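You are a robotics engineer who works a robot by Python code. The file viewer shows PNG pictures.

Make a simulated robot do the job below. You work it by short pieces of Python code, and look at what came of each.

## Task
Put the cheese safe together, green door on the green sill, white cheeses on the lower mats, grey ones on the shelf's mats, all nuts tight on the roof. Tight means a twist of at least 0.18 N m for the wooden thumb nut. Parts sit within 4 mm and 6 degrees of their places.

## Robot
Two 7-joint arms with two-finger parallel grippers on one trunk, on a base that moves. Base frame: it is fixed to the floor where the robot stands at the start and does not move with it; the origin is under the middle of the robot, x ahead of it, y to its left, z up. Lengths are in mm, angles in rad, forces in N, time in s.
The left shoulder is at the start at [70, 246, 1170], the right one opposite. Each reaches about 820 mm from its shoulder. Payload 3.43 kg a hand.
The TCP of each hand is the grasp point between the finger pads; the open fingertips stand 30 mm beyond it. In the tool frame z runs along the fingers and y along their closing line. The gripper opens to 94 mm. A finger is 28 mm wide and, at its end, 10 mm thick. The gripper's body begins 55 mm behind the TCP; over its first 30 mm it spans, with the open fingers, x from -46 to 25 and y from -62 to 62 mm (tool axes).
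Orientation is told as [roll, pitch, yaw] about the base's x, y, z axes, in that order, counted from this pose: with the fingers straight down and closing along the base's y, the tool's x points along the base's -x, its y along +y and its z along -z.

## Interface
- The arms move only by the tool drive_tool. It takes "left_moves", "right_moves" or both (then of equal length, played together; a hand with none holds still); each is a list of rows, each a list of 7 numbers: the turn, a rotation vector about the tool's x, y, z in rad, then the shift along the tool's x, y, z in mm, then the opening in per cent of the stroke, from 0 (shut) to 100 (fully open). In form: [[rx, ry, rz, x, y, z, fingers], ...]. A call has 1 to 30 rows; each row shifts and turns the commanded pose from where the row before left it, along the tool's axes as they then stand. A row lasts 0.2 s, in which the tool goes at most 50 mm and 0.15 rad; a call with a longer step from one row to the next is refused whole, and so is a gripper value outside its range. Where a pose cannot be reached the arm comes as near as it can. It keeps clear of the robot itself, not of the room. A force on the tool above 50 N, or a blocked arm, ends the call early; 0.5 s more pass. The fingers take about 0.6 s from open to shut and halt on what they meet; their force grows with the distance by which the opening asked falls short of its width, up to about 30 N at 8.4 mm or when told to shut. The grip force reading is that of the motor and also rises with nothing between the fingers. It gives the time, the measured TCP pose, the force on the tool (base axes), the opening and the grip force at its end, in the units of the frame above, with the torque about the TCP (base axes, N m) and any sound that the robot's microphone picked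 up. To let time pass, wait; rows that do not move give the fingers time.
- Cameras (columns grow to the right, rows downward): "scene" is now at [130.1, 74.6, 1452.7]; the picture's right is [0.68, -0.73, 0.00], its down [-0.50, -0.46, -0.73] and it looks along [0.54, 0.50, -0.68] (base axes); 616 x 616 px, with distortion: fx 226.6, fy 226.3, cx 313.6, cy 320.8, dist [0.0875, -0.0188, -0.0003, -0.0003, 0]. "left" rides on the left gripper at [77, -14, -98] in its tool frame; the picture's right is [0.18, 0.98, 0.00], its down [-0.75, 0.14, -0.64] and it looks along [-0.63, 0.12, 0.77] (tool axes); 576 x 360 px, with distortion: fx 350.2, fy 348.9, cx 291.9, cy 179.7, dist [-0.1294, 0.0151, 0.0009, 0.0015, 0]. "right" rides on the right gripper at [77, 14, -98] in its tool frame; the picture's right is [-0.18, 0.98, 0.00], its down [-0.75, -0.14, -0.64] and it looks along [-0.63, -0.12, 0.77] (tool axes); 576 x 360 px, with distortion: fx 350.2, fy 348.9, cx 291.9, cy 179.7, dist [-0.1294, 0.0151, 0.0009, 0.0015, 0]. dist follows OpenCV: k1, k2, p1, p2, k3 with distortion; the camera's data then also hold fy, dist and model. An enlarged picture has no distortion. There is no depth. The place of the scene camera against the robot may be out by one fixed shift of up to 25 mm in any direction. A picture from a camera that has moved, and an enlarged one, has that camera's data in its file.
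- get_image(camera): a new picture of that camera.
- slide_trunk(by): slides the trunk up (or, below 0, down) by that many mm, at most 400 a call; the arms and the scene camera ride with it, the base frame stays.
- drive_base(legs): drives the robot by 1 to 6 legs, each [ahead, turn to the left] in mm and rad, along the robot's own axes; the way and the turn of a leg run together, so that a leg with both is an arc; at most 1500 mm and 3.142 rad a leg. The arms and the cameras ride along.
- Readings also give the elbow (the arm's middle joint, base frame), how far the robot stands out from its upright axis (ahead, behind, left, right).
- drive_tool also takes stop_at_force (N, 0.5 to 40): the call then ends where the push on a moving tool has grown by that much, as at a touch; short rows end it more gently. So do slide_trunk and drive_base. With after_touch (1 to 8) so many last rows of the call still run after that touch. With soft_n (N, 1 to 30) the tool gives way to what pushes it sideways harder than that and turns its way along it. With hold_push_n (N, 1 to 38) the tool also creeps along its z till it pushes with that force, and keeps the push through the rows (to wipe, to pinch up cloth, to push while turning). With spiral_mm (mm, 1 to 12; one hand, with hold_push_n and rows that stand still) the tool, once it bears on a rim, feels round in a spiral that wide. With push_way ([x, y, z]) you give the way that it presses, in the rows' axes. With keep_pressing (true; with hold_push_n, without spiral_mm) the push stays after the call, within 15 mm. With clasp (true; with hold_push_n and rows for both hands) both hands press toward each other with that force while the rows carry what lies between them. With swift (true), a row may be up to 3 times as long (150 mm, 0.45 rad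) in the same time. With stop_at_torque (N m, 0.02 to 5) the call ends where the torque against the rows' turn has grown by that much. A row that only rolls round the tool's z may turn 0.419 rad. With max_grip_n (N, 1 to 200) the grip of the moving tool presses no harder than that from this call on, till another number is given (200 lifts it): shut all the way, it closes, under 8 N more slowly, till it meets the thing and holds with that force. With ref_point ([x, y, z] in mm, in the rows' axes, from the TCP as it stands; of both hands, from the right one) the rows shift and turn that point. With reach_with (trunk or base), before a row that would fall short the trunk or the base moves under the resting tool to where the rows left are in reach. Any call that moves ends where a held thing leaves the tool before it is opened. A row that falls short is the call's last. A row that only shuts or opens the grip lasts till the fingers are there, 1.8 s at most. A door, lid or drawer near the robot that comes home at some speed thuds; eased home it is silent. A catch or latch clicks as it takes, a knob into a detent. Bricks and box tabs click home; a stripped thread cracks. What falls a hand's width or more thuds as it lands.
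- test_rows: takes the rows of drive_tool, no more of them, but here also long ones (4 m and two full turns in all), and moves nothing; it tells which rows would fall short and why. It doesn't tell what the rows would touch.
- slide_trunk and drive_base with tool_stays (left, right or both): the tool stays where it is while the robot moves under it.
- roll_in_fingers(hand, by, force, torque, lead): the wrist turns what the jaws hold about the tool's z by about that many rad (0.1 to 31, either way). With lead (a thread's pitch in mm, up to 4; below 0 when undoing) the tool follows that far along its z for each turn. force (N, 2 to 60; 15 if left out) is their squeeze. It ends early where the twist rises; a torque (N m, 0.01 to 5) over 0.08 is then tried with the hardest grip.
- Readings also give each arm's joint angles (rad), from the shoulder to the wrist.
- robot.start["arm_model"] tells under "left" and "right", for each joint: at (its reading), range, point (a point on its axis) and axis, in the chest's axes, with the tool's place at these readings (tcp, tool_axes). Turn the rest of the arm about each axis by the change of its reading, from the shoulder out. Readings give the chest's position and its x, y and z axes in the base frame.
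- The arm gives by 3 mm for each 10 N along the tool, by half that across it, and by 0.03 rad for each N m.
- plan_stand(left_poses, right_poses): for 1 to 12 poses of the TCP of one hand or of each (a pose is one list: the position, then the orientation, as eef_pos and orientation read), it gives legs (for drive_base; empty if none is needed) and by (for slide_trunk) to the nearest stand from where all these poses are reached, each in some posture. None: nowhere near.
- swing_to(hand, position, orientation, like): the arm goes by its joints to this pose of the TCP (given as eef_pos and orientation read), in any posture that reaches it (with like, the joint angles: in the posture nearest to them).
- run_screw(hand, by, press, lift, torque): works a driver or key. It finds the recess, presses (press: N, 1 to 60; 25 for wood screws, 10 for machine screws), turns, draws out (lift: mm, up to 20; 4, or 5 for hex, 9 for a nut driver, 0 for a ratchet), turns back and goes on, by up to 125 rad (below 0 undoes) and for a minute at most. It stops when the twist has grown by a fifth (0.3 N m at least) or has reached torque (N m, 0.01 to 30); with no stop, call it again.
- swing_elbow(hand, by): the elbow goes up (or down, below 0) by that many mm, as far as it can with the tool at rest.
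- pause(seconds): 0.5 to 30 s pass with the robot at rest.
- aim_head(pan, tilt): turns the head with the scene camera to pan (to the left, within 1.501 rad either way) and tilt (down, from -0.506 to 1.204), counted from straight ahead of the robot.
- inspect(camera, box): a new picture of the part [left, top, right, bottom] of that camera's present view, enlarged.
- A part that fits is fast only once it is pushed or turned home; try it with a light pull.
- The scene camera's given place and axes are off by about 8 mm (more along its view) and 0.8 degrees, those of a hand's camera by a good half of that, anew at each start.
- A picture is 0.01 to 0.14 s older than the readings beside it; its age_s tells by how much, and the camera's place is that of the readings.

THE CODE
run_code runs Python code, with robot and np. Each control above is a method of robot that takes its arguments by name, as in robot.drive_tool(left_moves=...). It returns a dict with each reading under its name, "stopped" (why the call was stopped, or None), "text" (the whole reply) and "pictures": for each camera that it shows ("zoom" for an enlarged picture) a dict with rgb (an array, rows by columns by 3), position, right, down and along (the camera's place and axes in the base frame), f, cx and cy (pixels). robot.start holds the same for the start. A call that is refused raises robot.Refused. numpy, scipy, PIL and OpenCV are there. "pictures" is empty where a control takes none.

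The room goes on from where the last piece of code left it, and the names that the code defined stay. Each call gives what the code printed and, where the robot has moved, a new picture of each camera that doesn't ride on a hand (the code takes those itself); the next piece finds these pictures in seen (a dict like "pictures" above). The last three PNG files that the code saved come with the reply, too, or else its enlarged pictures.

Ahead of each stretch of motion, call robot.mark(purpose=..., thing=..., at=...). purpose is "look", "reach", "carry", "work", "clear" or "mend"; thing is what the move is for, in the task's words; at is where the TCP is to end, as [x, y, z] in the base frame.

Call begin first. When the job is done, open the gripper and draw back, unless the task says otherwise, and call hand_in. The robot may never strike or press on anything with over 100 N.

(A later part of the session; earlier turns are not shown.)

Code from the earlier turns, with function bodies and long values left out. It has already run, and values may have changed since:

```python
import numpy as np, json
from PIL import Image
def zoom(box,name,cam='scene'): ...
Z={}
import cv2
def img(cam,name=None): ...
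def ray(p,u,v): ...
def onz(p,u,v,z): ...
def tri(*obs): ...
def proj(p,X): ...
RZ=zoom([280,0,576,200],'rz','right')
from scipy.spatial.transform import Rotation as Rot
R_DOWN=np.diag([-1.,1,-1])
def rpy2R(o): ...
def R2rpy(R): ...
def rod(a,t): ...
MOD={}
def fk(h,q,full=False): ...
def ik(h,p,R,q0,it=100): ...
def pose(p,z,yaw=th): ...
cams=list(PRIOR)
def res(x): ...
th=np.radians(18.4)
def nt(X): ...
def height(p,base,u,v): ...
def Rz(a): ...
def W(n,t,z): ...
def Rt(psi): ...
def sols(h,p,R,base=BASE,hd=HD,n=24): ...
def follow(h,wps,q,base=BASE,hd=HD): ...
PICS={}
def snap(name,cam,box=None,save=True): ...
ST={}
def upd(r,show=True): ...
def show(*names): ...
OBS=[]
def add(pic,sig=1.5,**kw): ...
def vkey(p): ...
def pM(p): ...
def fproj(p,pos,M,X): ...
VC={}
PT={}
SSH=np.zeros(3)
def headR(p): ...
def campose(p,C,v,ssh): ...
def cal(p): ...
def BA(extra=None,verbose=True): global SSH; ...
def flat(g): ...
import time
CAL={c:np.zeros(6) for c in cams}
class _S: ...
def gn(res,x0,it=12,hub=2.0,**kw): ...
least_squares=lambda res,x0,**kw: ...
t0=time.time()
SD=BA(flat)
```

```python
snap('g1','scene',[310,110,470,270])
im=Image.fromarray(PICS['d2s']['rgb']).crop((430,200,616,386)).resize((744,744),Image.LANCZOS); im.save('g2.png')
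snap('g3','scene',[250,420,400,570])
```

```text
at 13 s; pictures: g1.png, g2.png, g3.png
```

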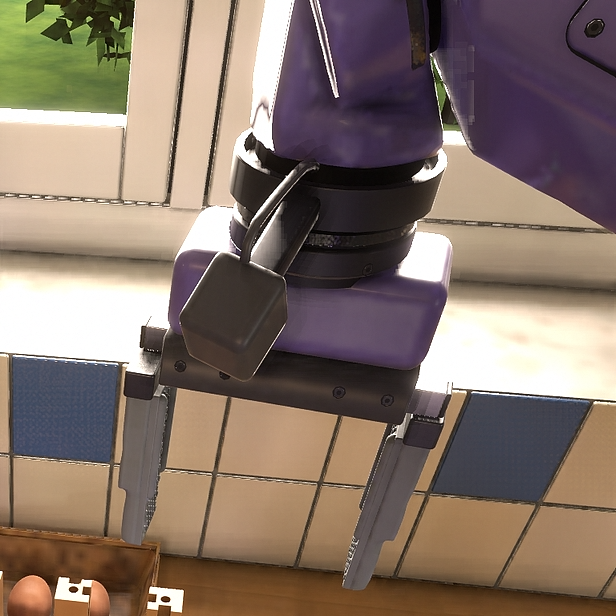

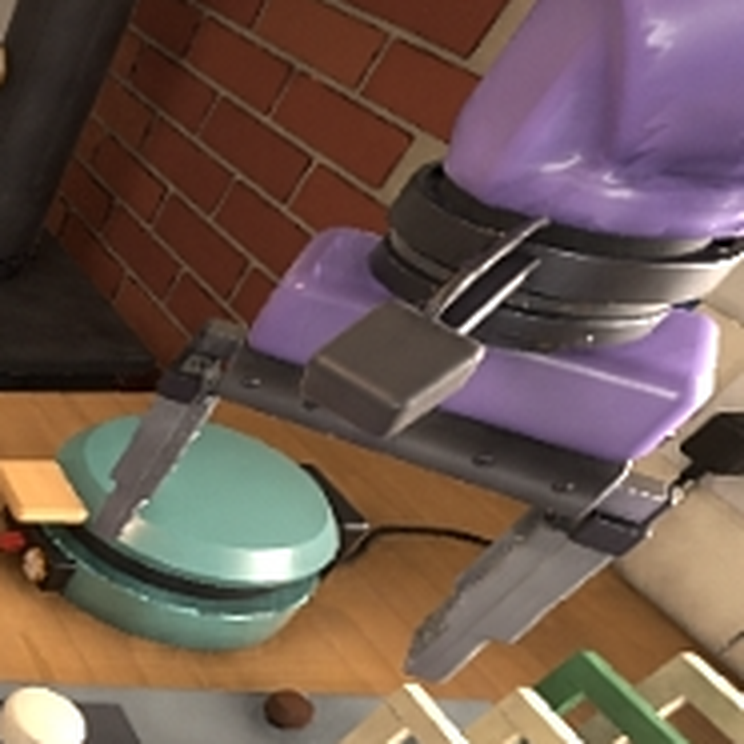

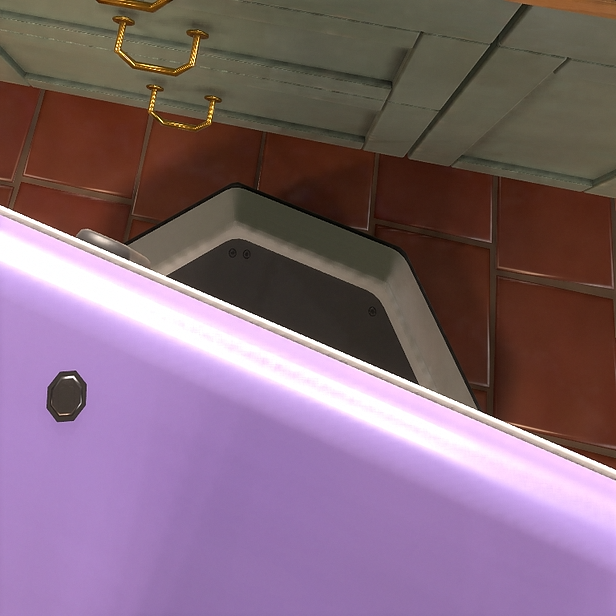

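```python
g3=cal(PICS['g3'])
for z in (50,120,200): print(z,nt(onz(g3,238,183,z)),nt(onz(g3,405,255,z)),nt(onz(g3,180,128,255)))
def cur(h): return np.array(ST[h+'_eef_pos'],float), rpy2R(ST[h+'_orientation'])
def mkrows(h,wps,start=None,g0=None):
    """wps: list of (p,R,grip mm or None,step mm). Straight pieces; turn and opening spread along each."""
    p,R=cur(h) if start is None else start
    g=GR[h] if g0 is None else g0; rows=[]
    for w in wps:
        p1,R1,g1,v=w[:4]; p1=p if p1 is None else np.array(p1,float); R1=R if R1 is None else R1; g1=g if g1 is None else g1
        rv=Rot.from_matrix(R.T@R1).as_rotvec()
        n=max(1,int(np.ceil(np.linalg.norm(p1-p)/v-1e-6)),int(np.ceil(np.linalg.norm(rv)/.145)))
        if len(w)>4: n=max(n,w[4])
        Rc=R.copy()
        for i in range(n):
            d=Rc.T@((p1-p)/n); gg=g+(g1-g)*(i+1)/n
            rows.append([*(rv/n),*d,float(np.clip(gg/94*100,0,100))]); Rc=Rc@Rot.from_rotvec(rv/n).as_matrix()
        p,R,g=p1,R1,g1
    return [[float(x) for x in r_] for r_ in rows]
GR={'left':94.,'right':94.}
def longrows(h,wps,start=None):
    p,R=cur(h) if start is None else start; rows=[]
    for p1,R1 in wps:
        rows.append([float(x) for x in [*Rot.from_matrix(R.T@R1).as_rotvec(),*(R.T@(p1-p)),50]]); p,R=p1,R1
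    return rows
def test(h,wps):
    r=robot.test_rows(**{h+'_moves':longrows(h,wps)}); print(r['text']); return r
def rep(h):
    p,R=cur(h); rv=Rot.from_matrix(Rz(-th)@R@R_DOWN.T).as_euler('xyz')
    F=np.array(ST[h+'_ft_force']); Tq=np.array(ST[h+'_ft_torque'])
    print(h,'t',ST['t'],'ntz',nt(p),'rpy deg',np.degrees(rv),'w',ST[h+'_grip_width'],'gf',ST[h+'_grip_force'],'F',nt(F),'Tq',nt(Tq),'q',np.array(ST[h+'_joint angles']),'stop:',ST['stopped'])
r=test('left',[(W(760,520,1200),Rt(0)),(W(888,435,1130),Rt(0)),(W(888,435,1058),Rt(0)),(W(888,435,1150),Rt(0)),(W(774,445,1255),Rt(0)),(W(888,296,1130),Rt(0)),(W(888,296,1058),Rt(0)),(W(888,226,1130),Rt(0)),(W(888,226,1058),Rt(0)),(W(888,226,1150),Rt(0)),(W(774,216,1255),Rt(0))])
r=test('left',[(W(760,620,1200),Rt(-45)),(W(913,660,1130),Rt(-90)),(W(913,660,1060),Rt(-90)),(W(913,660,1130),Rt(-90)),(W(774,331,1230),Rt(-90))])
r=test('right',[(W(825,2,1100),Rt(-90)),(W(825,2,975),Rt(-90)),(W(780,2,1180),Rt(-90)),(W(689,331,1180),Rt(-90)),(W(689,331,1130),Rt(-90))])
```

```text
50 [494.68 311.13  50.  ] [452.49  86.41  50.  ] [517.38 379.62 255.  ]
120 [487.58 308.03 120.  ] [447.41  94.05 120.  ] [517.38 379.62 255.  ]
200 [479.46 304.48 200.  ] [441.59 102.78 200.  ] [517.38 379.62 255.  ]
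left hand would fall short: row 1, 2, 3, 4, 5, 6, 7, 8, 9, 10, 11 (row 1: joint 2, 6 at its end (1 is at the shoulder); short by 176.0 mm and 0.07 rad; no clear posture reaches the last pose from here; it does with the base 200.0 mm ahead and 0.0 to the left; it does with the tool turned by [-0.489, -0.157, 0.0] rad about the base axes; with reach_with the robot looks for a place from which the rows are in reach)
every row is in reach
every row is in reach
at 13 s; pictures: scene
```

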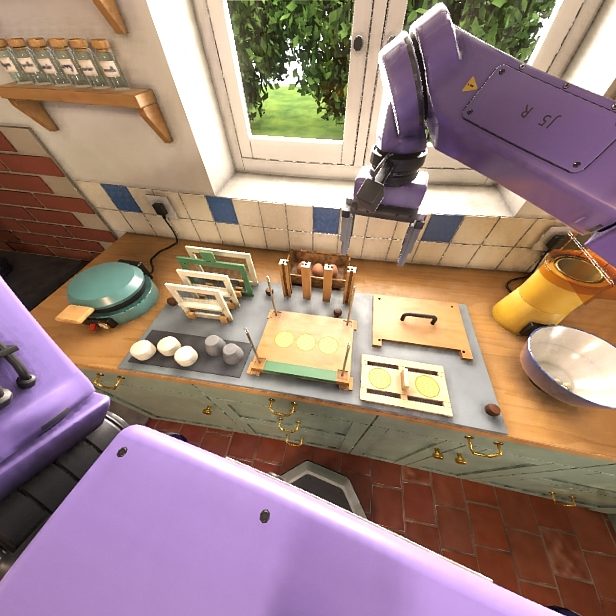

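```python
def chest():
    ax=np.array(ST['chest axes']); return np.array(ST['chest position']), np.arctan2(ax[0][1],ax[0][0])
BASE,HD=chest(); print(nt(BASE),np.degrees(th-HD))
def margin(h,q): m=MOD[h]['rng']; return np.minimum(q-m[:,0],m[:,1]-q).min()
tp=W(810,435,1200)
ss=sols('left',tp,Rt(0),BASE,HD,60)
q0=np.array(ST['left_joint angles'])
for q in sorted(ss,key=lambda q:q[2]):
    if q[5]<0: print(q,round(margin('left',q),2),fk('left',q,True)[2][3].round())
def swingpath(h,qa,qb):
    for s in np.linspace(0,1,9):
        p,R,ps,_=fk(h,qa+(qb-qa)*s,True); print(round(s,2),nt(BASE+Rz(HD)@p).round(),'tilt',np.degrees(np.arccos(-R[2,2])).round(),'elbow',ps[3].round())
qg,_,_=ik('left',Rz(-HD)@(tp-BASE),Rz(-HD)@Rt(0),[2.2,.5,.9,1.4,-.4,-1.9,1.4]); print(qg)
swingpath('left',q0,qg)
```

```text
[ 214.25  244.89 1249.3 ] 9.198603746908226
[-0.71  2.5  -2.46  1.44 -0.36 -1.72  1.13] 0.07 [246. 405. 169.]
[-1.05  2.32 -1.92  1.44 -0.55 -2.04  1.42] 0.1 [263. 439. 100.]
[-1.12  2.3  -1.81  1.44 -0.57 -2.11  1.47] 0.03 [267. 442.  87.]
[ 2.53 -0.32 -0.46  1.44  0.98 -1.52  0.2 ] 0.08 [251. 167. 214.]
[ 2.55 -0.29 -0.42  1.44  0.92 -1.49  0.22] 0.12 [249. 176. 218.]
[ 2.55 -0.28 -0.41  1.44  0.91 -1.49  0.22] 0.12 [249. 177. 219.]
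[ 2.56 -0.27 -0.4   1.44  0.89 -1.49  0.23] 0.13 [248. 179. 220.]
[ 2.63  0.05 -0.06  1.44  0.39 -1.41  0.49] 0.34 [237. 261. 238.]
[ 2.63  0.06 -0.04  1.44  0.37 -1.41  0.51] 0.34 [237. 264. 238.]
[ 2.54  0.5   0.45  1.44 -0.2  -1.58  0.96] 0.43 [240. 373. 200.]
[ 2.29  0.75  0.92  1.44 -0.46 -1.86  1.27] 0.68 [254. 425. 137.]
[ 1.84  0.85  1.58  1.44 -0.59 -2.27  1.59] 0.59 [275. 444.  58.]
[ 1.78  0.85  1.67  1.44 -0.6  -2.34  1.64] 0.53 [278. 444.  48.]
[ 1.7   0.84  1.78  1.44 -0.6  -2.42  1.7 ] 0.44 [282. 442.  35.]
[ 1.65  0.83  1.86  1.44 -0.59 -2.48  1.75] 0.38 [285. 441.  26.]
[ 1.6   0.82  1.94  1.44 -0.58 -2.55  1.81] 0.31 [287. 439.  16.]
[ 1.51  0.79  2.07  1.44 -0.53 -2.7   1.93] 0.16 [293. 434.   0.]
[ 1.5   0.79  2.09  1.44 -0.52 -2.73  1.95] 0.14 [293. 433.  -2.]
[ 1.45  0.77  2.15  1.44 -0.47 -2.83  2.04] 0.03 [296. 429. -10.]
[ 1.45  0.77  2.15  1.44 -0.47 -2.83  2.04] 0.03 [296. 429. -10.]
[ 1.45  0.77  2.15  1.44 -0.47 -2.83  2.04] 0.03 [296. 429. -10.]
[ 2.29  0.75  0.93  1.44 -0.46 -1.87  1.27]
0.0 [ 389.  838. 1248.] tilt 0.0 elbow [185. 303. 261.]
0.12 [ 456.  812. 1187.] tilt 17.0 elbow [204. 327. 245.]
0.25 [ 514.  772. 1134.] tilt 30.0 elbow [222. 346. 227.]
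0.38 [ 568.  721. 1092.] tilt 38.0 elbow [236. 362. 209.]
0.5 [ 620.  661. 1064.] tilt 41.0 elbow [247. 376. 191.]
0.62 [ 672.  594. 1057.] tilt 37.0 elbow [254. 388. 175.]
0.75 [ 723.  527. 1076.] tilt 28.0 elbow [258. 400. 160.]
0.88 [ 770.  470. 1125.] tilt 15.0 elbow [258. 412. 148.]
code28:12: RuntimeWarning: invalid value encountered in arccos
  p,R,ps,_=fk(h,qa+(qb-qa)*s,True); print(round(s,2),nt(BASE+Rz(HD)@p).round(),'tilt',np.degrees(np.arccos(-R[2,2])).round(),'elbow',ps[3].round())
1.0 [ 810.  435. 1200.] tilt nan elbow [254. 426. 137.]
at 13 s; pictures: none, as the robot has not moved
```

```python
def go(h,wps,show=True,start=None,hold=0,**kw):
    rows=mkrows(h,wps,start)
    if hold: rows+= [[0,0,0,0,0,0,rows[-1][6]]]*hold
    assert len(rows)<=30,len(rows)
    r=robot.drive_tool(**{h+'_moves':rows},**kw); upd(r,False); GR[h]=rows[-1][6]*.94
    if show:
        rep(h)
        ex=[l for l in r['text'].split('\n') if not any(l.startswith(k) for k in ('t:','left_','right_','trunk travel','robot x','stands out','chest ','head pan'))]
        if ex: print('  ',ex)
    return r
def mark(purpose,thing,p): robot.mark(purpose=purpose,thing=thing,at=[float(x) for x in p])
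tp=W(610,-20,1130)
mark('reach','shelf',tp)
r=go('right',[(tp,Rt(0),50,45)])
print(r['pictures'].keys())
tp=W(790,440,1250)
qg,_,_=ik('left',Rz(-HD)@(tp-BASE),Rz(-HD)@Rt(0),[2.4,.65,.8,1.4,-.3,-1.9,1.3]); print(qg)
mark('reach','back left post',tp)
try:
    r=robot.swing_to(hand='left',position=[float(x) for x in tp],orientation=[0,0,float(th)],like=[float(x) for x in qg]); upd(r)
    rep('left')
except robot.Refused as e: print('refused',e)
snap('l4','left'); snap('r4','right')
```

```text
right t 14.5 ntz [ 605.53  -20.38 1131.1 ] rpy deg [ 0.23 -0.23 -0.12] w 50.2 gf 0.1 F [-1.08 -0.06  0.6 ] Tq [-0.   -0.01  0.  ] q [ 1.85  1.02  1.48  2.08  1.12  1.99 -2.89] stop: None
   ["right joints allow a turn about the tool's z of: [6.283, -0.175]"]
dict_keys([])
[ 2.47  0.72  0.81  1.46 -0.31 -1.93  1.27]
t: 18.5
left_eef_pos: [610.6, 667.9, 1250.3]
left_orientation: [0.003, -0.004, 0.32]
left_ft_force: [-1.3, 0.7, -0.3]
left_ft_torque: [0.01, 0.01, 0.02]
left_grip_width: 94.0
left_grip_force: 0.0
left_joint angles: [2.522, 0.679, 0.726, 1.463, -0.283, -1.874, 1.22]
left_elbow: [280.7, 744.9, 1428.6]
right_eef_pos: [581.4, 172.2, 1131.3]
right_orientation: [0.002, -0.002, 0.319]
right_ft_force: [0.5, -0.2, 0.3]
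right_ft_torque: [0.0, 0.0, 0.0]
right_grip_width: 50.2
right_grip_force: 0.1
right_joint angles: [1.854, 1.014, 1.478, 2.077, 1.117, 1.99, -2.894]
right_elbow: [442.2, -133.4, 1298.0]
trunk travel left (down, up): [-830.0, 10.0]
robot x, y, heading: [126.3, 302.2, 0.163]
stands out: [595.0, 272.0, 492.0, 543.0]
chest position: [125.7, 300.3, 1248.7]
chest axes: [[0.9871, 0.1598, -0.0001], [-0.1598, 0.9871, 0.0], [0.0001, 0.0, 1.0]]
head pan, tilt: [0.33, 0.93]
left t 18.5 ntz [ 790.21  441.02 1250.3 ] rpy deg [ 0.17 -0.23 -0.07] w 94.0 gf 0.0 F [-1.01  1.07 -0.3 ] Tq [0.01 0.01 0.02] q [ 2.52  0.68  0.73  1.46 -0.28 -1.87  1.22] stop: None
at 19 s; pictures: scene, l4.png, r4.png
```

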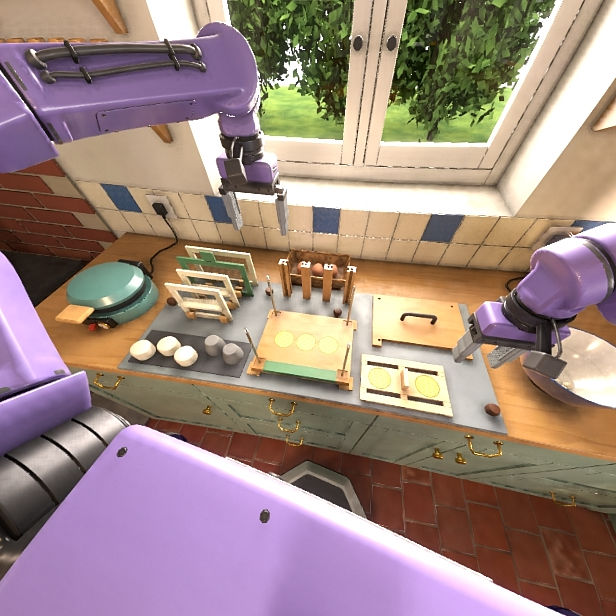

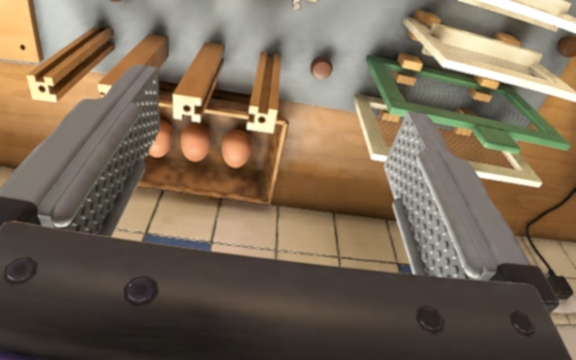

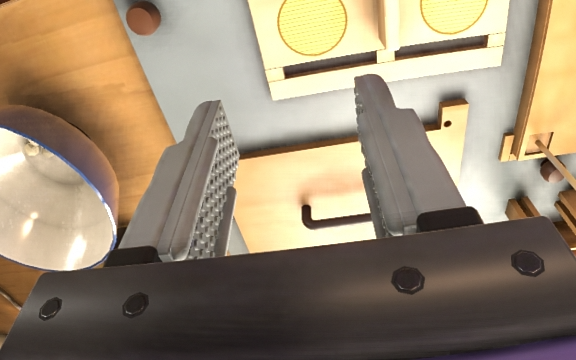

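```python
snap('l4a','left',[150,0,342,140])
snap('l4b','left',[0,10,160,110])
snap('l4c','left',[340,0,576,200])
snap('r4a','right',[416,60,576,200],save=False)
snap('r4b','right',[240,0,520,130],save=False)
snap('r4c','right',[90,0,190,62],save=False)
for k in ('l4a','l4b','l4c','r4a','r4b'): print(k,PICS[k]['rgb'].shape,PICS[k]['f'])
```

```text
l4a (358, 576, 3) 823.2
l4b (358, 576, 3) 976.4
l4c (358, 576, 3) 543.2
r4a (358, 576, 3) 796.9
r4b (358, 576, 3) 657.9
at 19 s; pictures: l4a.png, l4b.png, l4c.png
```

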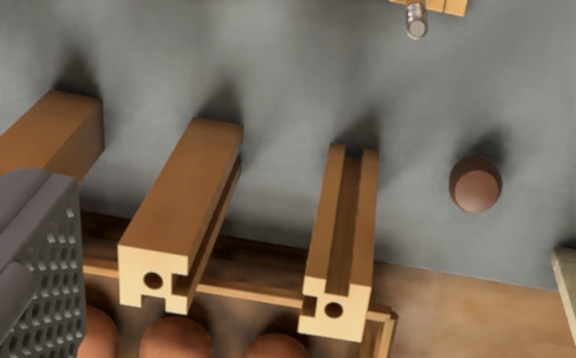

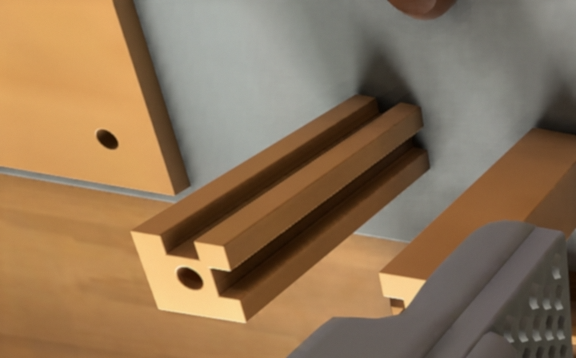

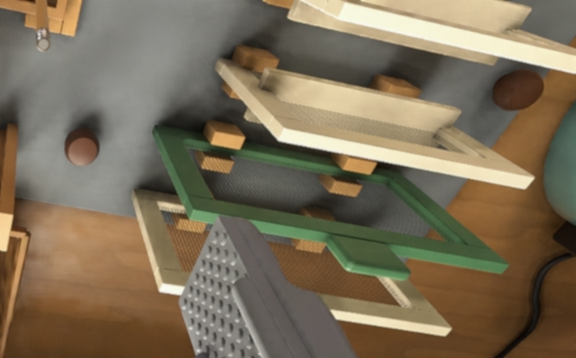

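```python
show('r4a','r4b','r4c')
```

```text
at 19 s; pictures: r4a_v.png, r4b_v.png, r4c_v.png
```

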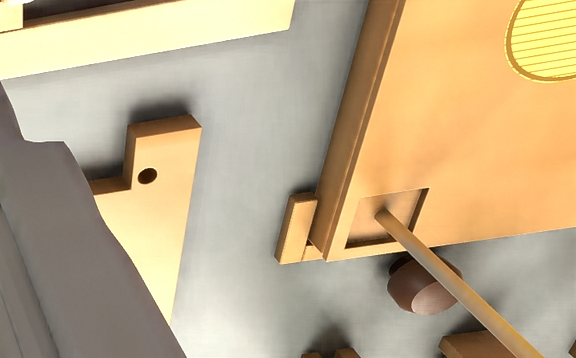

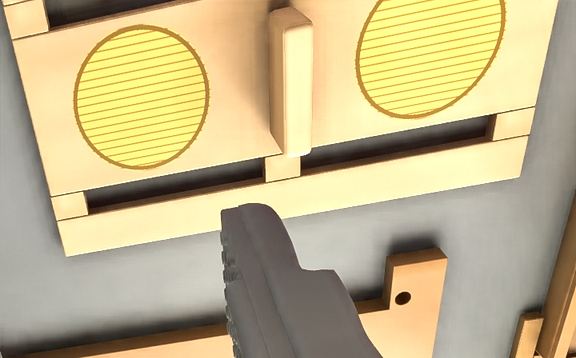

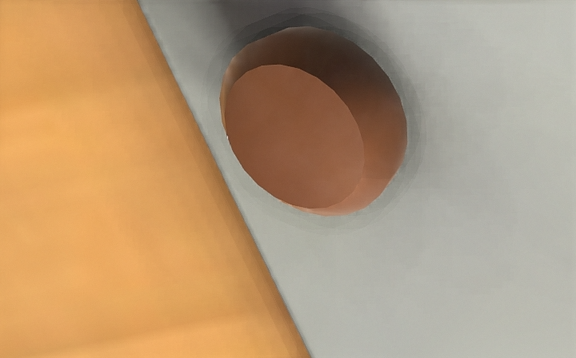

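```python
def hole(pic,u,v,r=14):
    g=PICS[pic]['rgb'].astype(float).sum(2); u0,v0=int(round(u)),int(round(v))
    a=g[max(v0-r,0):v0+r+1,max(u0-r,0):u0+r+1]; lo=g[v0-1:v0+2,u0-1:u0+2].mean(); hi=np.percentile(a,75)
    m=(a<(lo+hi)/2).astype(np.uint8); n,lab=cv2.connectedComponents(m); k=lab[v0-max(v0-r,0),u0-max(u0-r,0)]
    yy,xx=np.nonzero(lab==k); return (xx.mean()+max(u0-r,0),yy.mean()+max(v0-r,0)),2*np.sqrt(len(xx)/np.pi)
add('l4a',p2=(153,280),p1=(334,310),tBL=(418,29),n3=(476,191))
add('l4b',p4=(190,278),rBL=(107,139))
add('l4c',s2FR=(281,132),s2BR=(279,141),s2FL=(533,177),s2BL=(527,188),dFR=(190,209),dBR=(188,218),dFL=(507,264),dBL=(501,274),kFR=(160,284),kBR=(160,292),kFL=(451,328),kBL=(446,335))
add('r4a',rFL=(147.5,176),cBRfr=(359,198),cBRfl=(429,188),cBRbr=(345,248),bBR=(327,262),shBL=(289,29))
add('r4b',shBR=(66,256),shBL=(520,176),rFL=(403,298))
add('r4c',n1=(295,137)); add('Zr1',n1=(226,326))
for i,o in enumerate(OBS):
    if o[0] in('p1','p2','p3','p4','rFL','rFR','rBL','rBR'):
        (u,v),d=hole(o[1],o[2],o[3],18)
        if np.hypot(u-o[2],v-o[3])<2.5: OBS[i]=(o[0],o[1],u,v,.7)
        else: print('skip',o,u,v)
SD=BA(flat)
for n in sorted(PT):
    if n[0] in 'ptrnmdks': print(n,nt(PT[n]),SD[n])
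zt=PT['p1'][2]
for nm,pic,cs in [('p1','l4a',[(305,275),(371,286),(361,342),(298,332)]),('p2','l4a',[(118,245),(187,257),(186,312),(121,303)]),('p4','l4b',[(131,231),(224,246),(246,322),(159,309)]),('p4','rB',[(298,256),(391,229),(408,300),(317,324)])]:
    X=np.array([nt(onz(cal(PICS[pic]),*c,zt)) for c in cs]); print(nm,X.mean(0),X[:,:2]-X[:,:2].mean(0))
c=cal(PICS['rB']); print('groove',[nt(onz(c,*uv,zt)) for uv in [(326,248),(331,264),(364,256),(360,238)]], 'hole d',hole('rB',353,278,20)[1]/c['f']*((PT['p4']-c['position'])@c['along']))
```

```text
scene [1.16 0.2  0.08] [ 0.31 -0.31  0.15] sd [2.48 3.26 3.49] [0.08 0.07 0.06]
left [4.12 5.58 5.82] [-0.23  0.26 -0.18] sd [1.07 1.74 1.81] [0.14 0.09 0.07]
right [0.51 4.72 2.99] [-0.29  0.01 -0.08] sd [0.98 1.62 1.75] [0.11 0.07 0.07]
shift [-10.58  -7.5    1.24]
rms 0.764831470004044 bad [('n4', 'd2sz1', [1.2, -3.2]), ('bBR', 'Zb', [-0.6, -2.7]), ('n3', 'Zb', [-1.4, 2.1])]
dBL [ 862.48  767.52 1057.08] [1.52 2.12 2.54]
dBR [ 862.61  553.13 1057.49] [1.5  1.42 2.5 ]
dFL [ 856.13  767.03 1056.41] [1.46 2.04 2.47]
dFR [ 856.5   553.07 1057.24] [1.4  1.38 2.39]
kBL [ 916.36  767.2  1057.31] [1.78 2.41 2.65]
kBR [ 916.78  553.52 1058.19] [1.75 1.55 2.57]
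kFL [ 910.68  767.38 1056.29] [1.68 2.28 2.54]
kFR [ 910.65  552.87 1057.76] [1.58 1.5  2.43]
m1 [688.74 396.84 941.78] [1.42 1.46 2.56]
m2 [688.51 331.2  941.78] [1.44 1.35 2.56]
m3 [688.39 264.74 941.78] [1.5  1.12 2.56]
matFL [541.33 829.   917.56] [1.12 1.16 2.4 ]
matFR [ 542.55 -167.48  917.65] [1.14 1.09 2.49]
n1 [ 585.11 -140.4   942.48] [1.16 1.09 2.75]
n2 [824.46 251.42 942.83] [1.19 1.09 2.31]
n3 [878.44 499.29 942.82] [1.23 1.23 2.3 ]
n4 [777.59 802.29 942.74] [1.38 1.38 2.31]
p1 [ 888.95  436.04 1062.82] [1.18 1.14 2.21]
p2 [ 889.11  366.39 1062.87] [1.2  1.11 2.21]
p3 [ 889.33  296.62 1062.84] [1.29 1.14 2.22]
p4 [ 889.41  226.81 1062.78] [1.2  1.07 2.21]
rBL [910.29 116.68 930.46] [1.25 1.11 2.22]
rBR [ 910.63 -113.04  930.42] [1.45 1.23 2.22]
rFL [740.33 116.64 930.41] [1.04 0.97 2.21]
rFR [ 740.64 -113.13  930.42] [1.16 1.08 2.22]
s1BL [ 749.81  739.95 1054.78] [1.72 2.4  2.9 ]
s1BR [ 747.67  583.79 1057.29] [1.6  1.78 2.59]
s1FL [ 741.34  737.7  1056.37] [1.45 2.03 2.58]
s1FR [ 741.98  584.26 1056.45] [1.58 1.77 2.59]
s2BL [ 806.91  737.24 1057.41] [1.32 1.67 2.4 ]
s2BR [ 808.26  584.09 1056.47] [1.4  1.93 2.91]
s2FL [ 800.78  736.93 1056.62] [1.29 1.63 2.36]
s2FR [ 803.26  584.55 1055.73] [1.3  1.65 2.53]
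shBL [685.72 165.5  925.6 ] [1.04 0.97 2.26]
shBR [686.45 -51.95 925.6 ] [1.15 1.04 2.27]
shFL [554.46 165.69 925.54] [1.02 0.94 2.28]
shFR [555.56 -52.3  925.52] [0.99 0.94 2.27]
slBL [668.79 809.7  922.08] [1.22 1.25 2.25]
slBR [668.32 491.35 922.13] [1.01 0.99 2.24]
slFL [559.39 808.86 922.02] [1.11 1.15 2.25]
slFR [560.95 491.13 922.01] [0.93 0.97 2.23]
tBL [ 774.54  446.17 1104.02] [1.1  1.1  2.24]
tBR [ 774.47  216.63 1104.15] [1.13 1.02 2.24]
tFL [ 604.88  445.68 1104.13] [1.02 1.04 2.24]
tFR [ 604.83  216.88 1104.12] [1.13 0.99 2.24]
p1 [ 888.85  436.21 1062.82] [[-12.89 -12.8 ]
 [-12.95  12.71]
 [ 12.9   12.84]
 [ 12.94 -12.75]]
p2 [ 888.94  366.5  1062.82] [[-12.32 -12.75]
 [-12.17  12.54]
 [ 11.92  12.62]
 [ 12.57 -12.41]]
p4 [ 889.33  227.17 1062.82] [[-12.53 -12.76]
 [-12.76  12.92]
 [ 12.48  12.65]
 [ 12.82 -12.81]]
p4 [ 889.28  226.86 1062.82] [[-12.55 -12.71]
 [-12.85  12.86]
 [ 12.77  12.87]
 [ 12.63 -13.03]]
groove [array([ 876.68,  221.93, 1062.82]), array([ 882.44,  222.07, 1062.82]), array([ 882.82,  231.13, 1062.82]), array([ 876.52,  231.29, 1062.82])] hole d 6.621987302799792
at 19 s; pictures: none, as the robot has not moved
```

```python
r=test('left',[(W(889,436,1110),Rt(0)),(W(889,436,1051),Rt(0)),(W(889,436,1075),Rt(0)),(W(830,440,1255),Rt(0)),(W(774,446,1255),Rt(0)),(W(774,446,1070),Rt(0)),(W(774,446,1150),Rt(0)),(W(889,297,1130),Rt(0)),(W(889,297,1051),Rt(0)),(W(889,297,1130),Rt(0)),(W(605,446,1255),Rt(0)),(W(605,446,1070),Rt(0)),(W(605,446,1150),Rt(0)),(W(889,227,1110),Rt(0)),(W(889,227,1051),Rt(0)),(W(889,227,1075),Rt(0)),(W(830,220,1255),Rt(0)),(W(774,216,1255),Rt(0)),(W(605,216,1255),Rt(0)),(W(605,216,1070),Rt(0))])
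p1=nt(PT['p1'])
mark('reach','back left post',W(p1[0],p1[1],1051))
r=go('left',[(W(p1[0]-5,p1[1],1135),Rt(0),56,40),(W(p1[0],p1[1],1105),Rt(0),50,20)])
snap('l5','left'); snap('l5a','left',[190,40,382,160])
```

```text
every row is in reach
left t 20.5 ntz [ 889.51  434.44 1103.8 ] rpy deg [-0.17  0.34  0.16] w 50.1 gf 0.0 F [-0.73 -0.6   0.9 ] Tq [ 0.01  0.01 -0.01] q [ 2.04  0.51  0.77  1.04 -0.44 -1.61  0.94] stop: None
   ["left joints allow a turn about the tool's z of: [4.189, -2.618]"]
at 20 s; pictures: scene, l5.png, l5a.png
```

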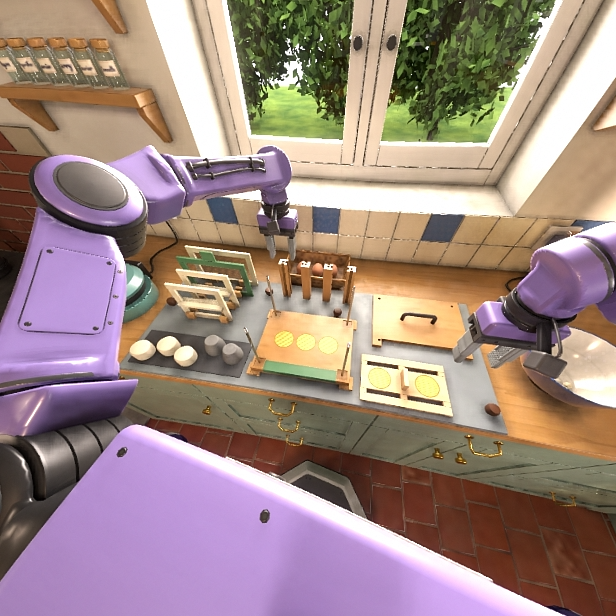

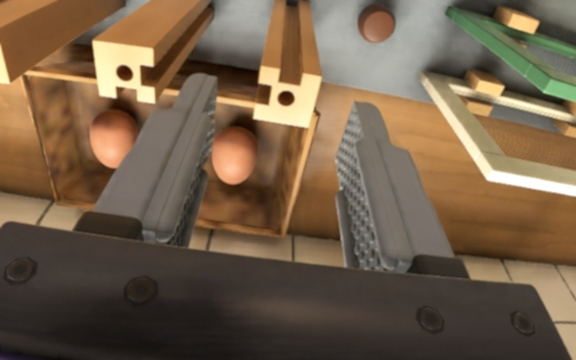

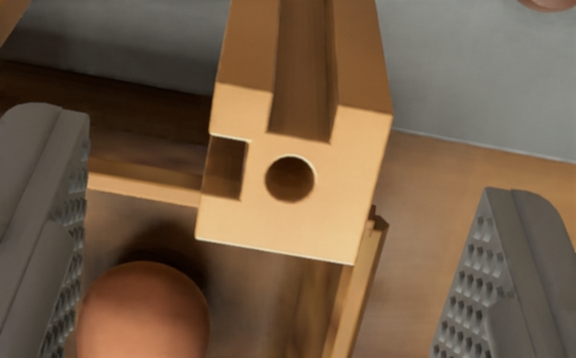

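```python
(u,v),d=hole('l5a',290,178,40); print(u,v,d); add('l5a',.9,p1=(u,v))
(u,v),d=hole('l5',124,72,14); print(u,v,d); add('l5',.4,p2=(u,v))
add('l5',.8,n3=(377,27),kFR=(485,171),kBR=(486,180),dFR=(541,85))
print(nt(onz(cal(PICS['l5a']),*OBS[-6][2:4],PT['p1'][2])))
def flat2(g):
    r=flat(g)
    d=lambda a,b:np.linalg.norm(g(a)-g(b))
    r+=[(d('tFL','tFR')-230)/.4,(d('tBL','tBR')-230)/.4,(d('tFL','tBL')-170)/.4,(d('tFR','tBR')-170)/.4,(d('rFL','rFR')-230)/.2,(d('rBL','rBR')-230)/.2,(d('rFL','rBL')-170)/.2,(d('rFR','rBR')-170)/.2,(d('tFL','tBR')-d('tFR','tBL'))/.4]
    for a in('FL','FR','BL','BR'):
        c=np.mean([g('c'+a+b) for b in('fl','fr','bl','br')],0); r+=list((c-g('t'+a))[:2]/.3)
    return r
SD=BA(flat2)
for n in sorted(PT):
    if n[0] in 'ptn' or n in('bBL','matFL'): print(n,nt(PT[n]),SD[n])
for v in VC: print(v[0],np.array(v[1:]),VC[v][:3],VC[v][3:]*1000)
c=cal(PICS['l5a']); X=np.array([nt(onz(c,*uv,PT['p1'][2])) for uv in [(217,82),(393,114),(355,265),(196,238)]]); print(X.mean(0),X-X.mean(0))
print('hole',hole('l5a',290,178,40)[1]/c['f']*((PT['p1']-c['position'])@c['along']))
```

```text
289.13863636363635 179.10625 47.33816218162558
124.16145833333333 72.55208333333333 15.635280380893438
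[ 890.24  434.96 1062.82]
scene [ 0.89  0.3  -0.24] [ 0.29 -0.32  0.18] sd [2.44 3.24 3.47] [0.07 0.06 0.06]
left [4.36 6.07 6.14] [-0.21  0.31 -0.14] sd [0.98 1.55 1.74] [0.1  0.07 0.07]
right [0.25 5.69 4.09] [-0.21 -0.   -0.07] sd [0.93 1.55 1.71] [0.09 0.07 0.06]
shift [-9.34 -8.    1.08]
rms 0.8222764974728117 bad [('n4', 'd2sz1', [1.2, -3.1]), ('bBR', 'Zb', [-0.7, -2.7]), ('n3', 'Zb', [-1.6, 2.0]), ('dFR', 'Za', [3.4, 1.6]), ('kFR', 'Za', [1.7, 2.2]), ('kFR', 'sC', [3.2, 0.1]), ('dFR', 'l4c', [0.3, 4.0])]
bBL [795.21 466.16 939.41] [1.06 1.07 2.19]
matFL [542.39 829.83 916.79] [1.   1.06 2.39]
n1 [ 585.96 -141.29  941.55] [0.99 1.02 2.73]
n2 [825.84 251.04 941.55] [0.93 1.02 2.27]
n3 [880.24 499.53 941.53] [0.93 1.06 2.25]
n4 [779.34 803.1  941.46] [1.23 1.23 2.26]
p1 [ 890.65  436.08 1061.83] [0.86 1.   2.17]
p2 [ 890.59  365.98 1061.98] [0.87 0.98 2.16]
p3 [ 890.81  296.2  1061.9 ] [0.98 1.05 2.17]
p4 [ 890.83  226.26 1061.87] [0.84 0.99 2.16]
tBL [ 776.08  446.   1103.02] [0.81 0.91 2.18]
tBR [ 776.13  216.09 1103.07] [0.75 0.93 2.17]
tFL [ 606.17  445.92 1103.13] [0.77 0.83 2.17]
tFR [ 606.06  216.15 1103.14] [0.75 0.83 2.18]
left [   1.1  599.  1264.9] [-0.2   0.04 -0.34] [-0.08  0.74  0.07]
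left [  32.3  891.6 1344. ] [0.48 0.24 0.15] [ 0.17 -0.88  0.7 ]
right [ 122.3  413.5 1362.3] [0.02 0.21 0.02] [ 0.3  -0.08  0.23]
right [ 246.1  712.2 1363.9] [ 0.79 -0.13 -0.22] [ 0.09 -0.97 -1.05]
right [ 426.4   48.5 1282.8] [ 0.06  0.3  -0.13] [0.22 0.13 0.32]
right [ 540.9  417.4 1362. ] [-0.29  0.01  0.37] [0.16 0.6  0.33]
scene [ 107.5  447.8 1532.6] [-3.82  0.07 -0.19] [0.4  2.94 1.83]
scene [ 130.1   74.6 1452.7] [ 0.31 -0.93  0.15] [-1.43 -0.21 -1.68]
scene [ 259.3  353.2 1513.5] [ 0.02 -0.06  0.04] [-0.44 -0.06 -0.05]
left [ 541.9  629.5 1347.2] [ 0.74 -0.31 -0.24] [-0.36 -0.49 -1.3 ]
right [ 504.3  161.9 1229.6] [-0.07  0.32 -0.02] [0.29 0.02 0.2 ]
left [ 641.2  655.  1201.2] [-0.82  0.25  0.41] [0.53 0.59 0.74]
[ 890.58  436.36 1061.83] [[-12.72 -12.9    0.  ]
 [-12.9   12.73   0.  ]
 [ 12.81  12.94   0.  ]
 [ 12.8  -12.77   0.  ]]
hole 7.159995173211389
at 20 s; pictures: none, as the robot has not moved
```

```python
from PIL import ImageDraw
def overlay(pic,segs,name,calib=True,scale=1,col=(255,0,0),pts=()):
    p=PICS[pic]; c=cal(p) if calib else p
    im=Image.fromarray(p['rgb']); im=im.resize((im.width*scale,im.height*scale),Image.LANCZOS); d=ImageDraw.Draw(im)
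    for a,b in segs:
        uv=proj(c,np.linspace(a,b,8)); d.line([tuple((x+.5)*scale-.5) for x in uv],fill=col,width=1)
    for a in pts:
        u,v=(proj(c,a)[0]+.5)*scale-.5; d.line([(u-4,v),(u+4,v)],fill=col); d.line([(u,v-4),(u,v+4)],fill=col)
    im.save(name+'.png')
def fingersegs(h):
    p,R=cur(h); w=ST[h+'_grip_width']/2; S=[]
    for s in(-1,1):
        c=[p+R@np.array(v) for v in [(14,s*w,-25),(14,s*w,30),(-14,s*w,30),(-14,s*w,-25)]]
        S+=[(c[0],c[1]),(c[1],c[2]),(c[2],c[3]),(p+R@np.array([0,s*w,-25]),p+R@np.array([0,s*w,30])),(c[1],c[1]+R@np.array([0,s*10,0]))]
    return S
snap('lf','left',[110,50,460,280],save=False); snap('rf','right',[130,50,480,280],save=False)
overlay('lf',fingersegs('left'),'o1',True,2); overlay('lf',fingersegs('left'),'o2',False,2); overlay('rf',fingersegs('right'),'o3',False,2)
```

```text
at 20 s; pictures: o1.png, o2.png, o3.png
```

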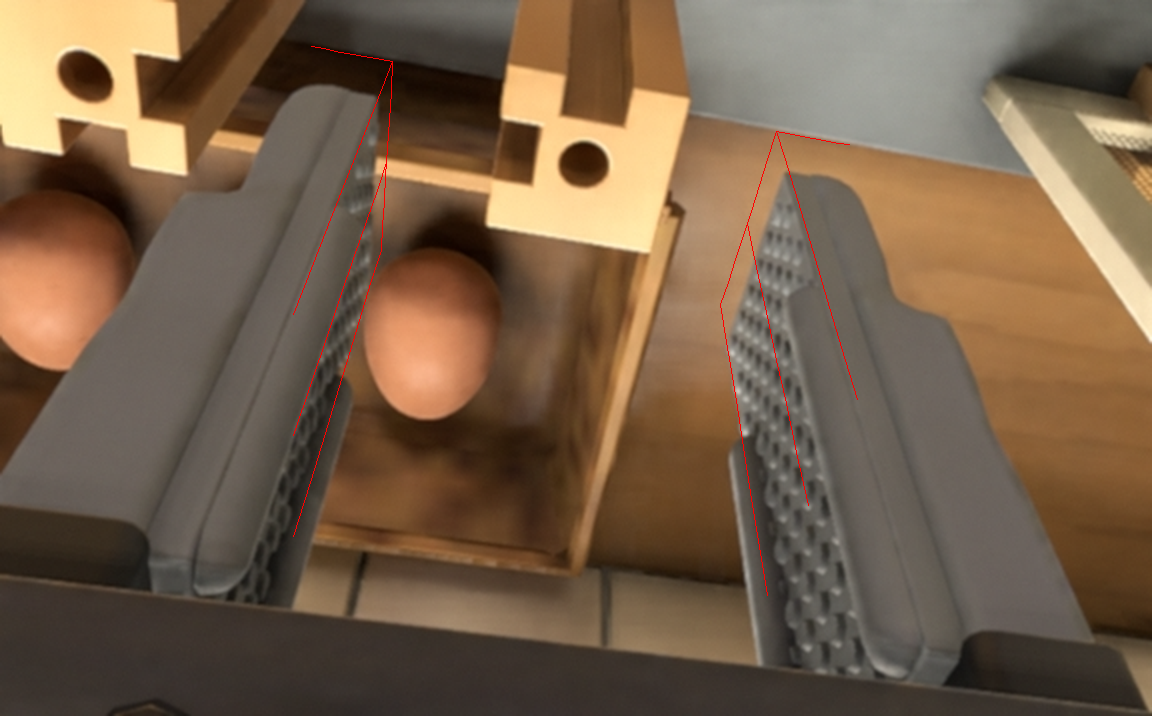

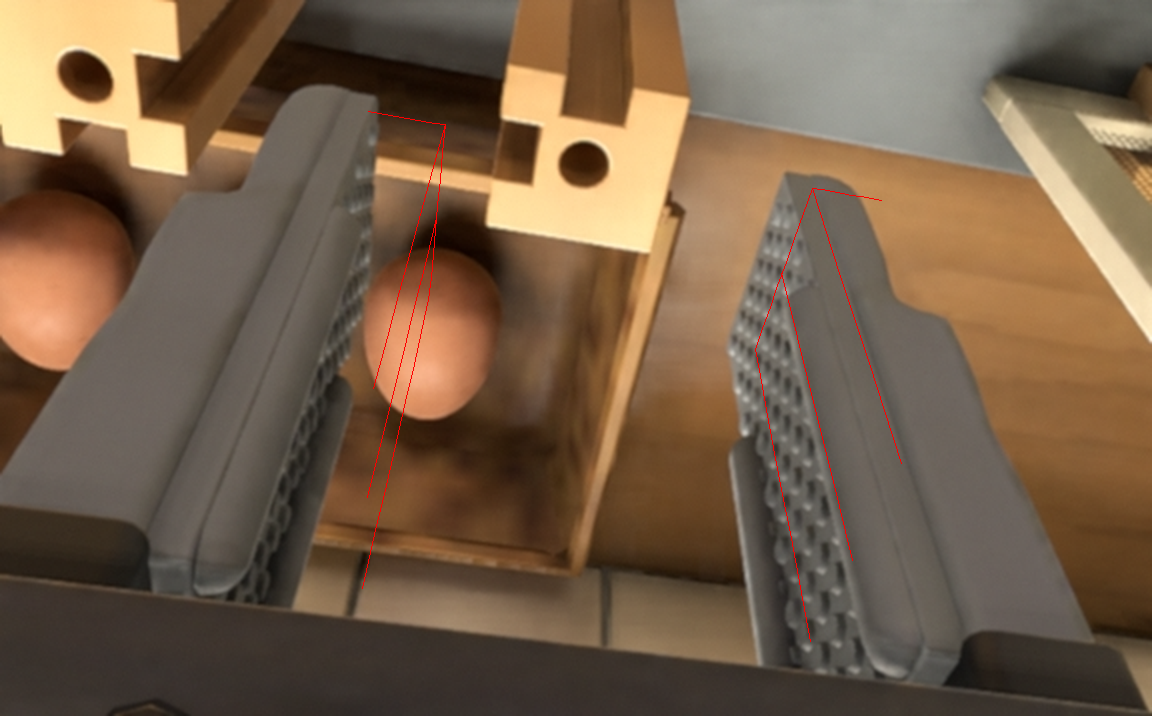

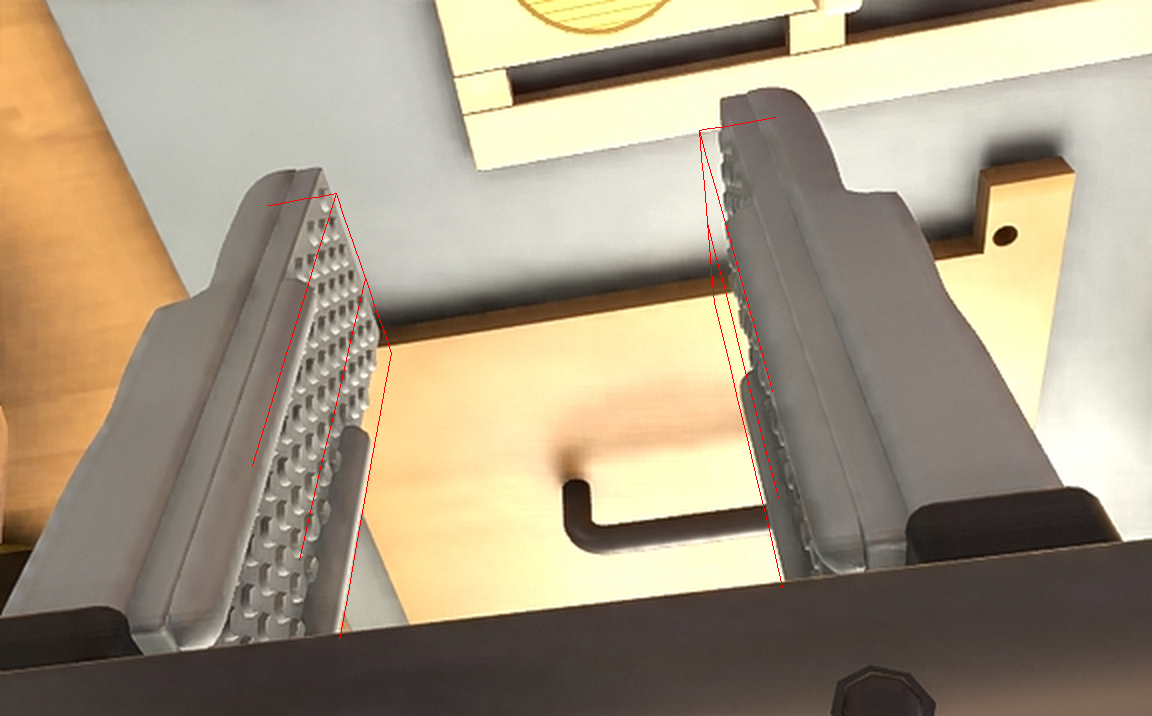

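```python
def crop(pic,box,s):
    return Image.fromarray(PICS[pic]['rgb']).crop(box).resize(((box[2]-box[0])*s,(box[3]-box[1])*s),Image.BICUBIC)
def sheet(ims,name):
    w=sum(i.width for i in ims); h=max(i.height for i in ims); o=Image.new('RGB',(w,h)); x=0
    for i in ims: o.paste(i,(x,0)); x+=i.width
    o.save(name+'.png')
sheet([crop('l4',(110,50,190,180),6),crop('l4',(360,90,440,220),6)],'c1')
sheet([crop('d2r',(130,90,210,220),6),crop('r3',(390,50,470,180),6)],'c2')
snap('sf','scene',[255,200,315,260])
```

```text
at 20 s; pictures: c1.png, c2.png, sf.png
```

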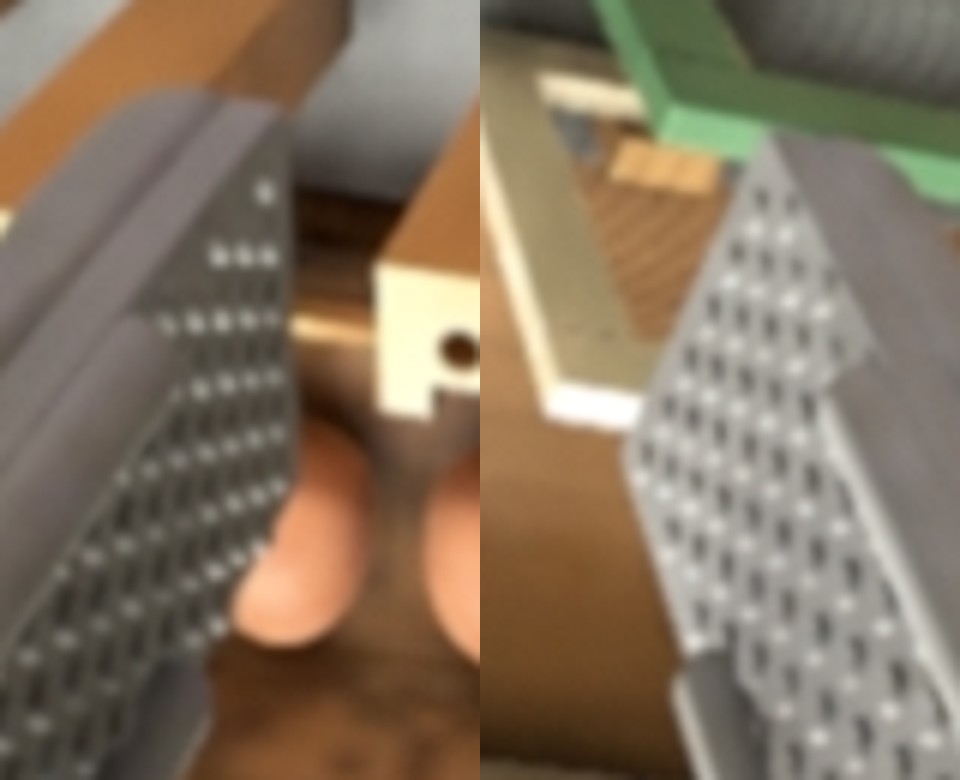

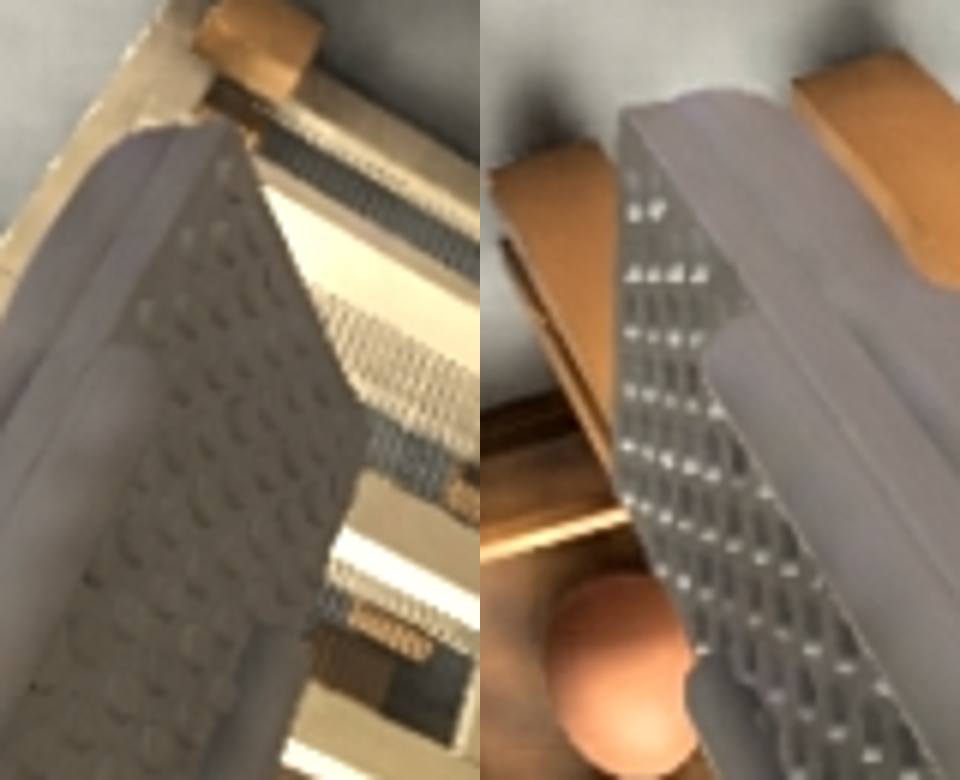

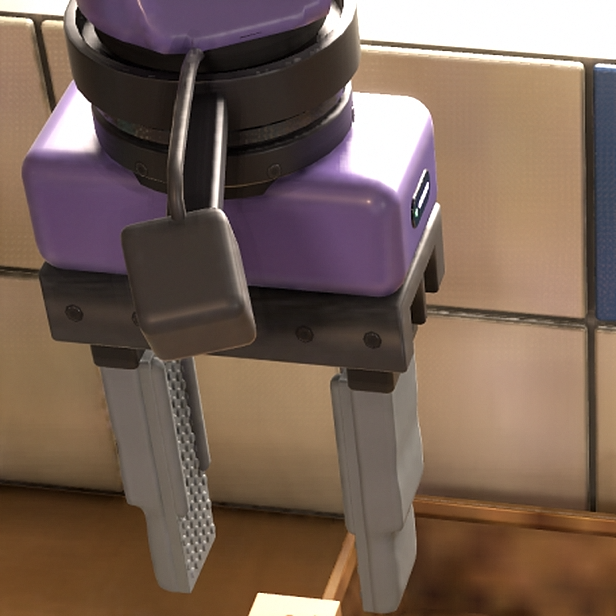

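```python
MOUNT={}
for h,pic in(('left','l5'),('right','rf')):
    p,R=cur(h); c=PICS[pic]; print(h,R.T@(c['position']-p),(R.T@pM(c)).T.round(4).tolist())
    MOUNT[h]=(R.T@(c['position']-p),R.T@pM(c))
def toolpose(p):
    t,M=MOUNT[p['cam']]; R=pM(p)@M.T; return np.array(p['position'])-R@t,R
FO=[('l4',94,1,-1,156.6,66.6,.7),('l4',94,-1,-1,159.3,129.3,1.5),('l4',94,1,1,408.3,111.3,.7),('l4',94,-1,1,383.3,165.9,1.),
('d2r',94.1,1,-1,168.3,109.3,.7),('d2r',94.1,-1,-1,190.9,159.9,1.),('r3',94.1,1,1,412.9,67.6,.7),('r3',94.1,-1,1,411.3,130.4,1.5),
('lf',50.1,1,-1,188.75,47.75,1),('lf',50.1,1,1,392.75,86.25,1),('lf',50.1,-1,1,364.25,174.75,1.5),('rf',50.2,1,-1,159.75,83.25,1),('rf',50.2,-1,-1,189.25,168.25,1.5),('rf',50.2,1,1,360.25,48.25,1)]
def fres(C,F):
    r=[]
    for pic,w,sx,sy,u,v,sg in FO:
        p=PICS[pic]; t,M=MOUNT[p['cam']]; c=C[p['cam']]
        X=np.array([sx*F[0],sy*(w/2+F[1]),F[2]])
        r+=list((fproj(p,t+M@c[:3],M@Rot.from_rotvec(c[3:]).as_matrix(),X)-[u,v])/sg)
    return np.array(r)
def f1(x):
    C={'left':x[:6],'right':x[6:12]}
    return np.r_[fres(C,x[12:]),(x[3:6]-CAL['left'][3:])/.002,(x[9:12]-CAL['right'][3:])/.002,x[:3]/8,x[6:9]/8,(x[12:]-[14,0,30])/[2,2,.2]]
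s=gn(f1,np.r_[CAL['left'],CAL['right'],14,0,30]); print(s.x[:3],s.x[6:9],s.x[12:],np.degrees(s.x[3:6]),np.degrees(s.x[9:12])); print(s.fun[:28]); print(np.sqrt(np.diag(np.linalg.inv(s.jac.T@s.jac))))
for h,c in(('left',s.x[:3]),('right',s.x[6:9])): print(h,'finger fit, tool axes',MOUNT[h][1]@c,' BA',MOUNT[h][1]@CAL[h][:3])
p,R=cur('left'); c=cal(PICS['sf']); print(proj(c,[p+R@np.array(v) for v in [(14,25,30),(-14,25,30),(14,-25,30)]]))
```

```text
left [ 74.96 -15.4  -96.91] [[0.1823, 0.9832, 0.0014], [-0.7535, 0.1406, -0.6422], [-0.6317, 0.116, 0.7665]]
right [ 76.24  14.6  -98.42] [[-0.1849, 0.9828, 0.0003], [-0.7554, -0.1419, -0.6397], [-0.6286, -0.1185, 0.7686]]
[5.35 0.05 9.85] [-0.28  1.56  8.25] [13.81  0.89 29.99] [-0.19  0.35 -0.29] [-0.22  0.02 -0.14]
[ 0.26  1.19 -0.03  1.08  0.02 -0.28  0.55 -0.05 -0.13  0.01  1.27  3.06  0.09 -0.24  0.22 -0.42 -0.9   0.62  0.49 -0.8  -0.08 -2.44 -0.07 -0.29 -0.08 -0.64
 -0.63 -0.1 ]
[0.31 0.37 1.07 0.   0.   0.   0.32 0.39 1.1  0.   0.   0.   0.17 0.29 0.2 ]
left finger fit, tool axes [-5.29  6.41  7.53]  BA [-7.65  5.86  0.82]
right finger fit, tool axes [-6.32 -1.48  5.34]  BA [-6.92 -1.05 -0.5 ]
[[194.27 616.12]
 [219.46 557.28]
 [361.22 633.18]]
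at 20 s; pictures: none, as the robot has not moved
```

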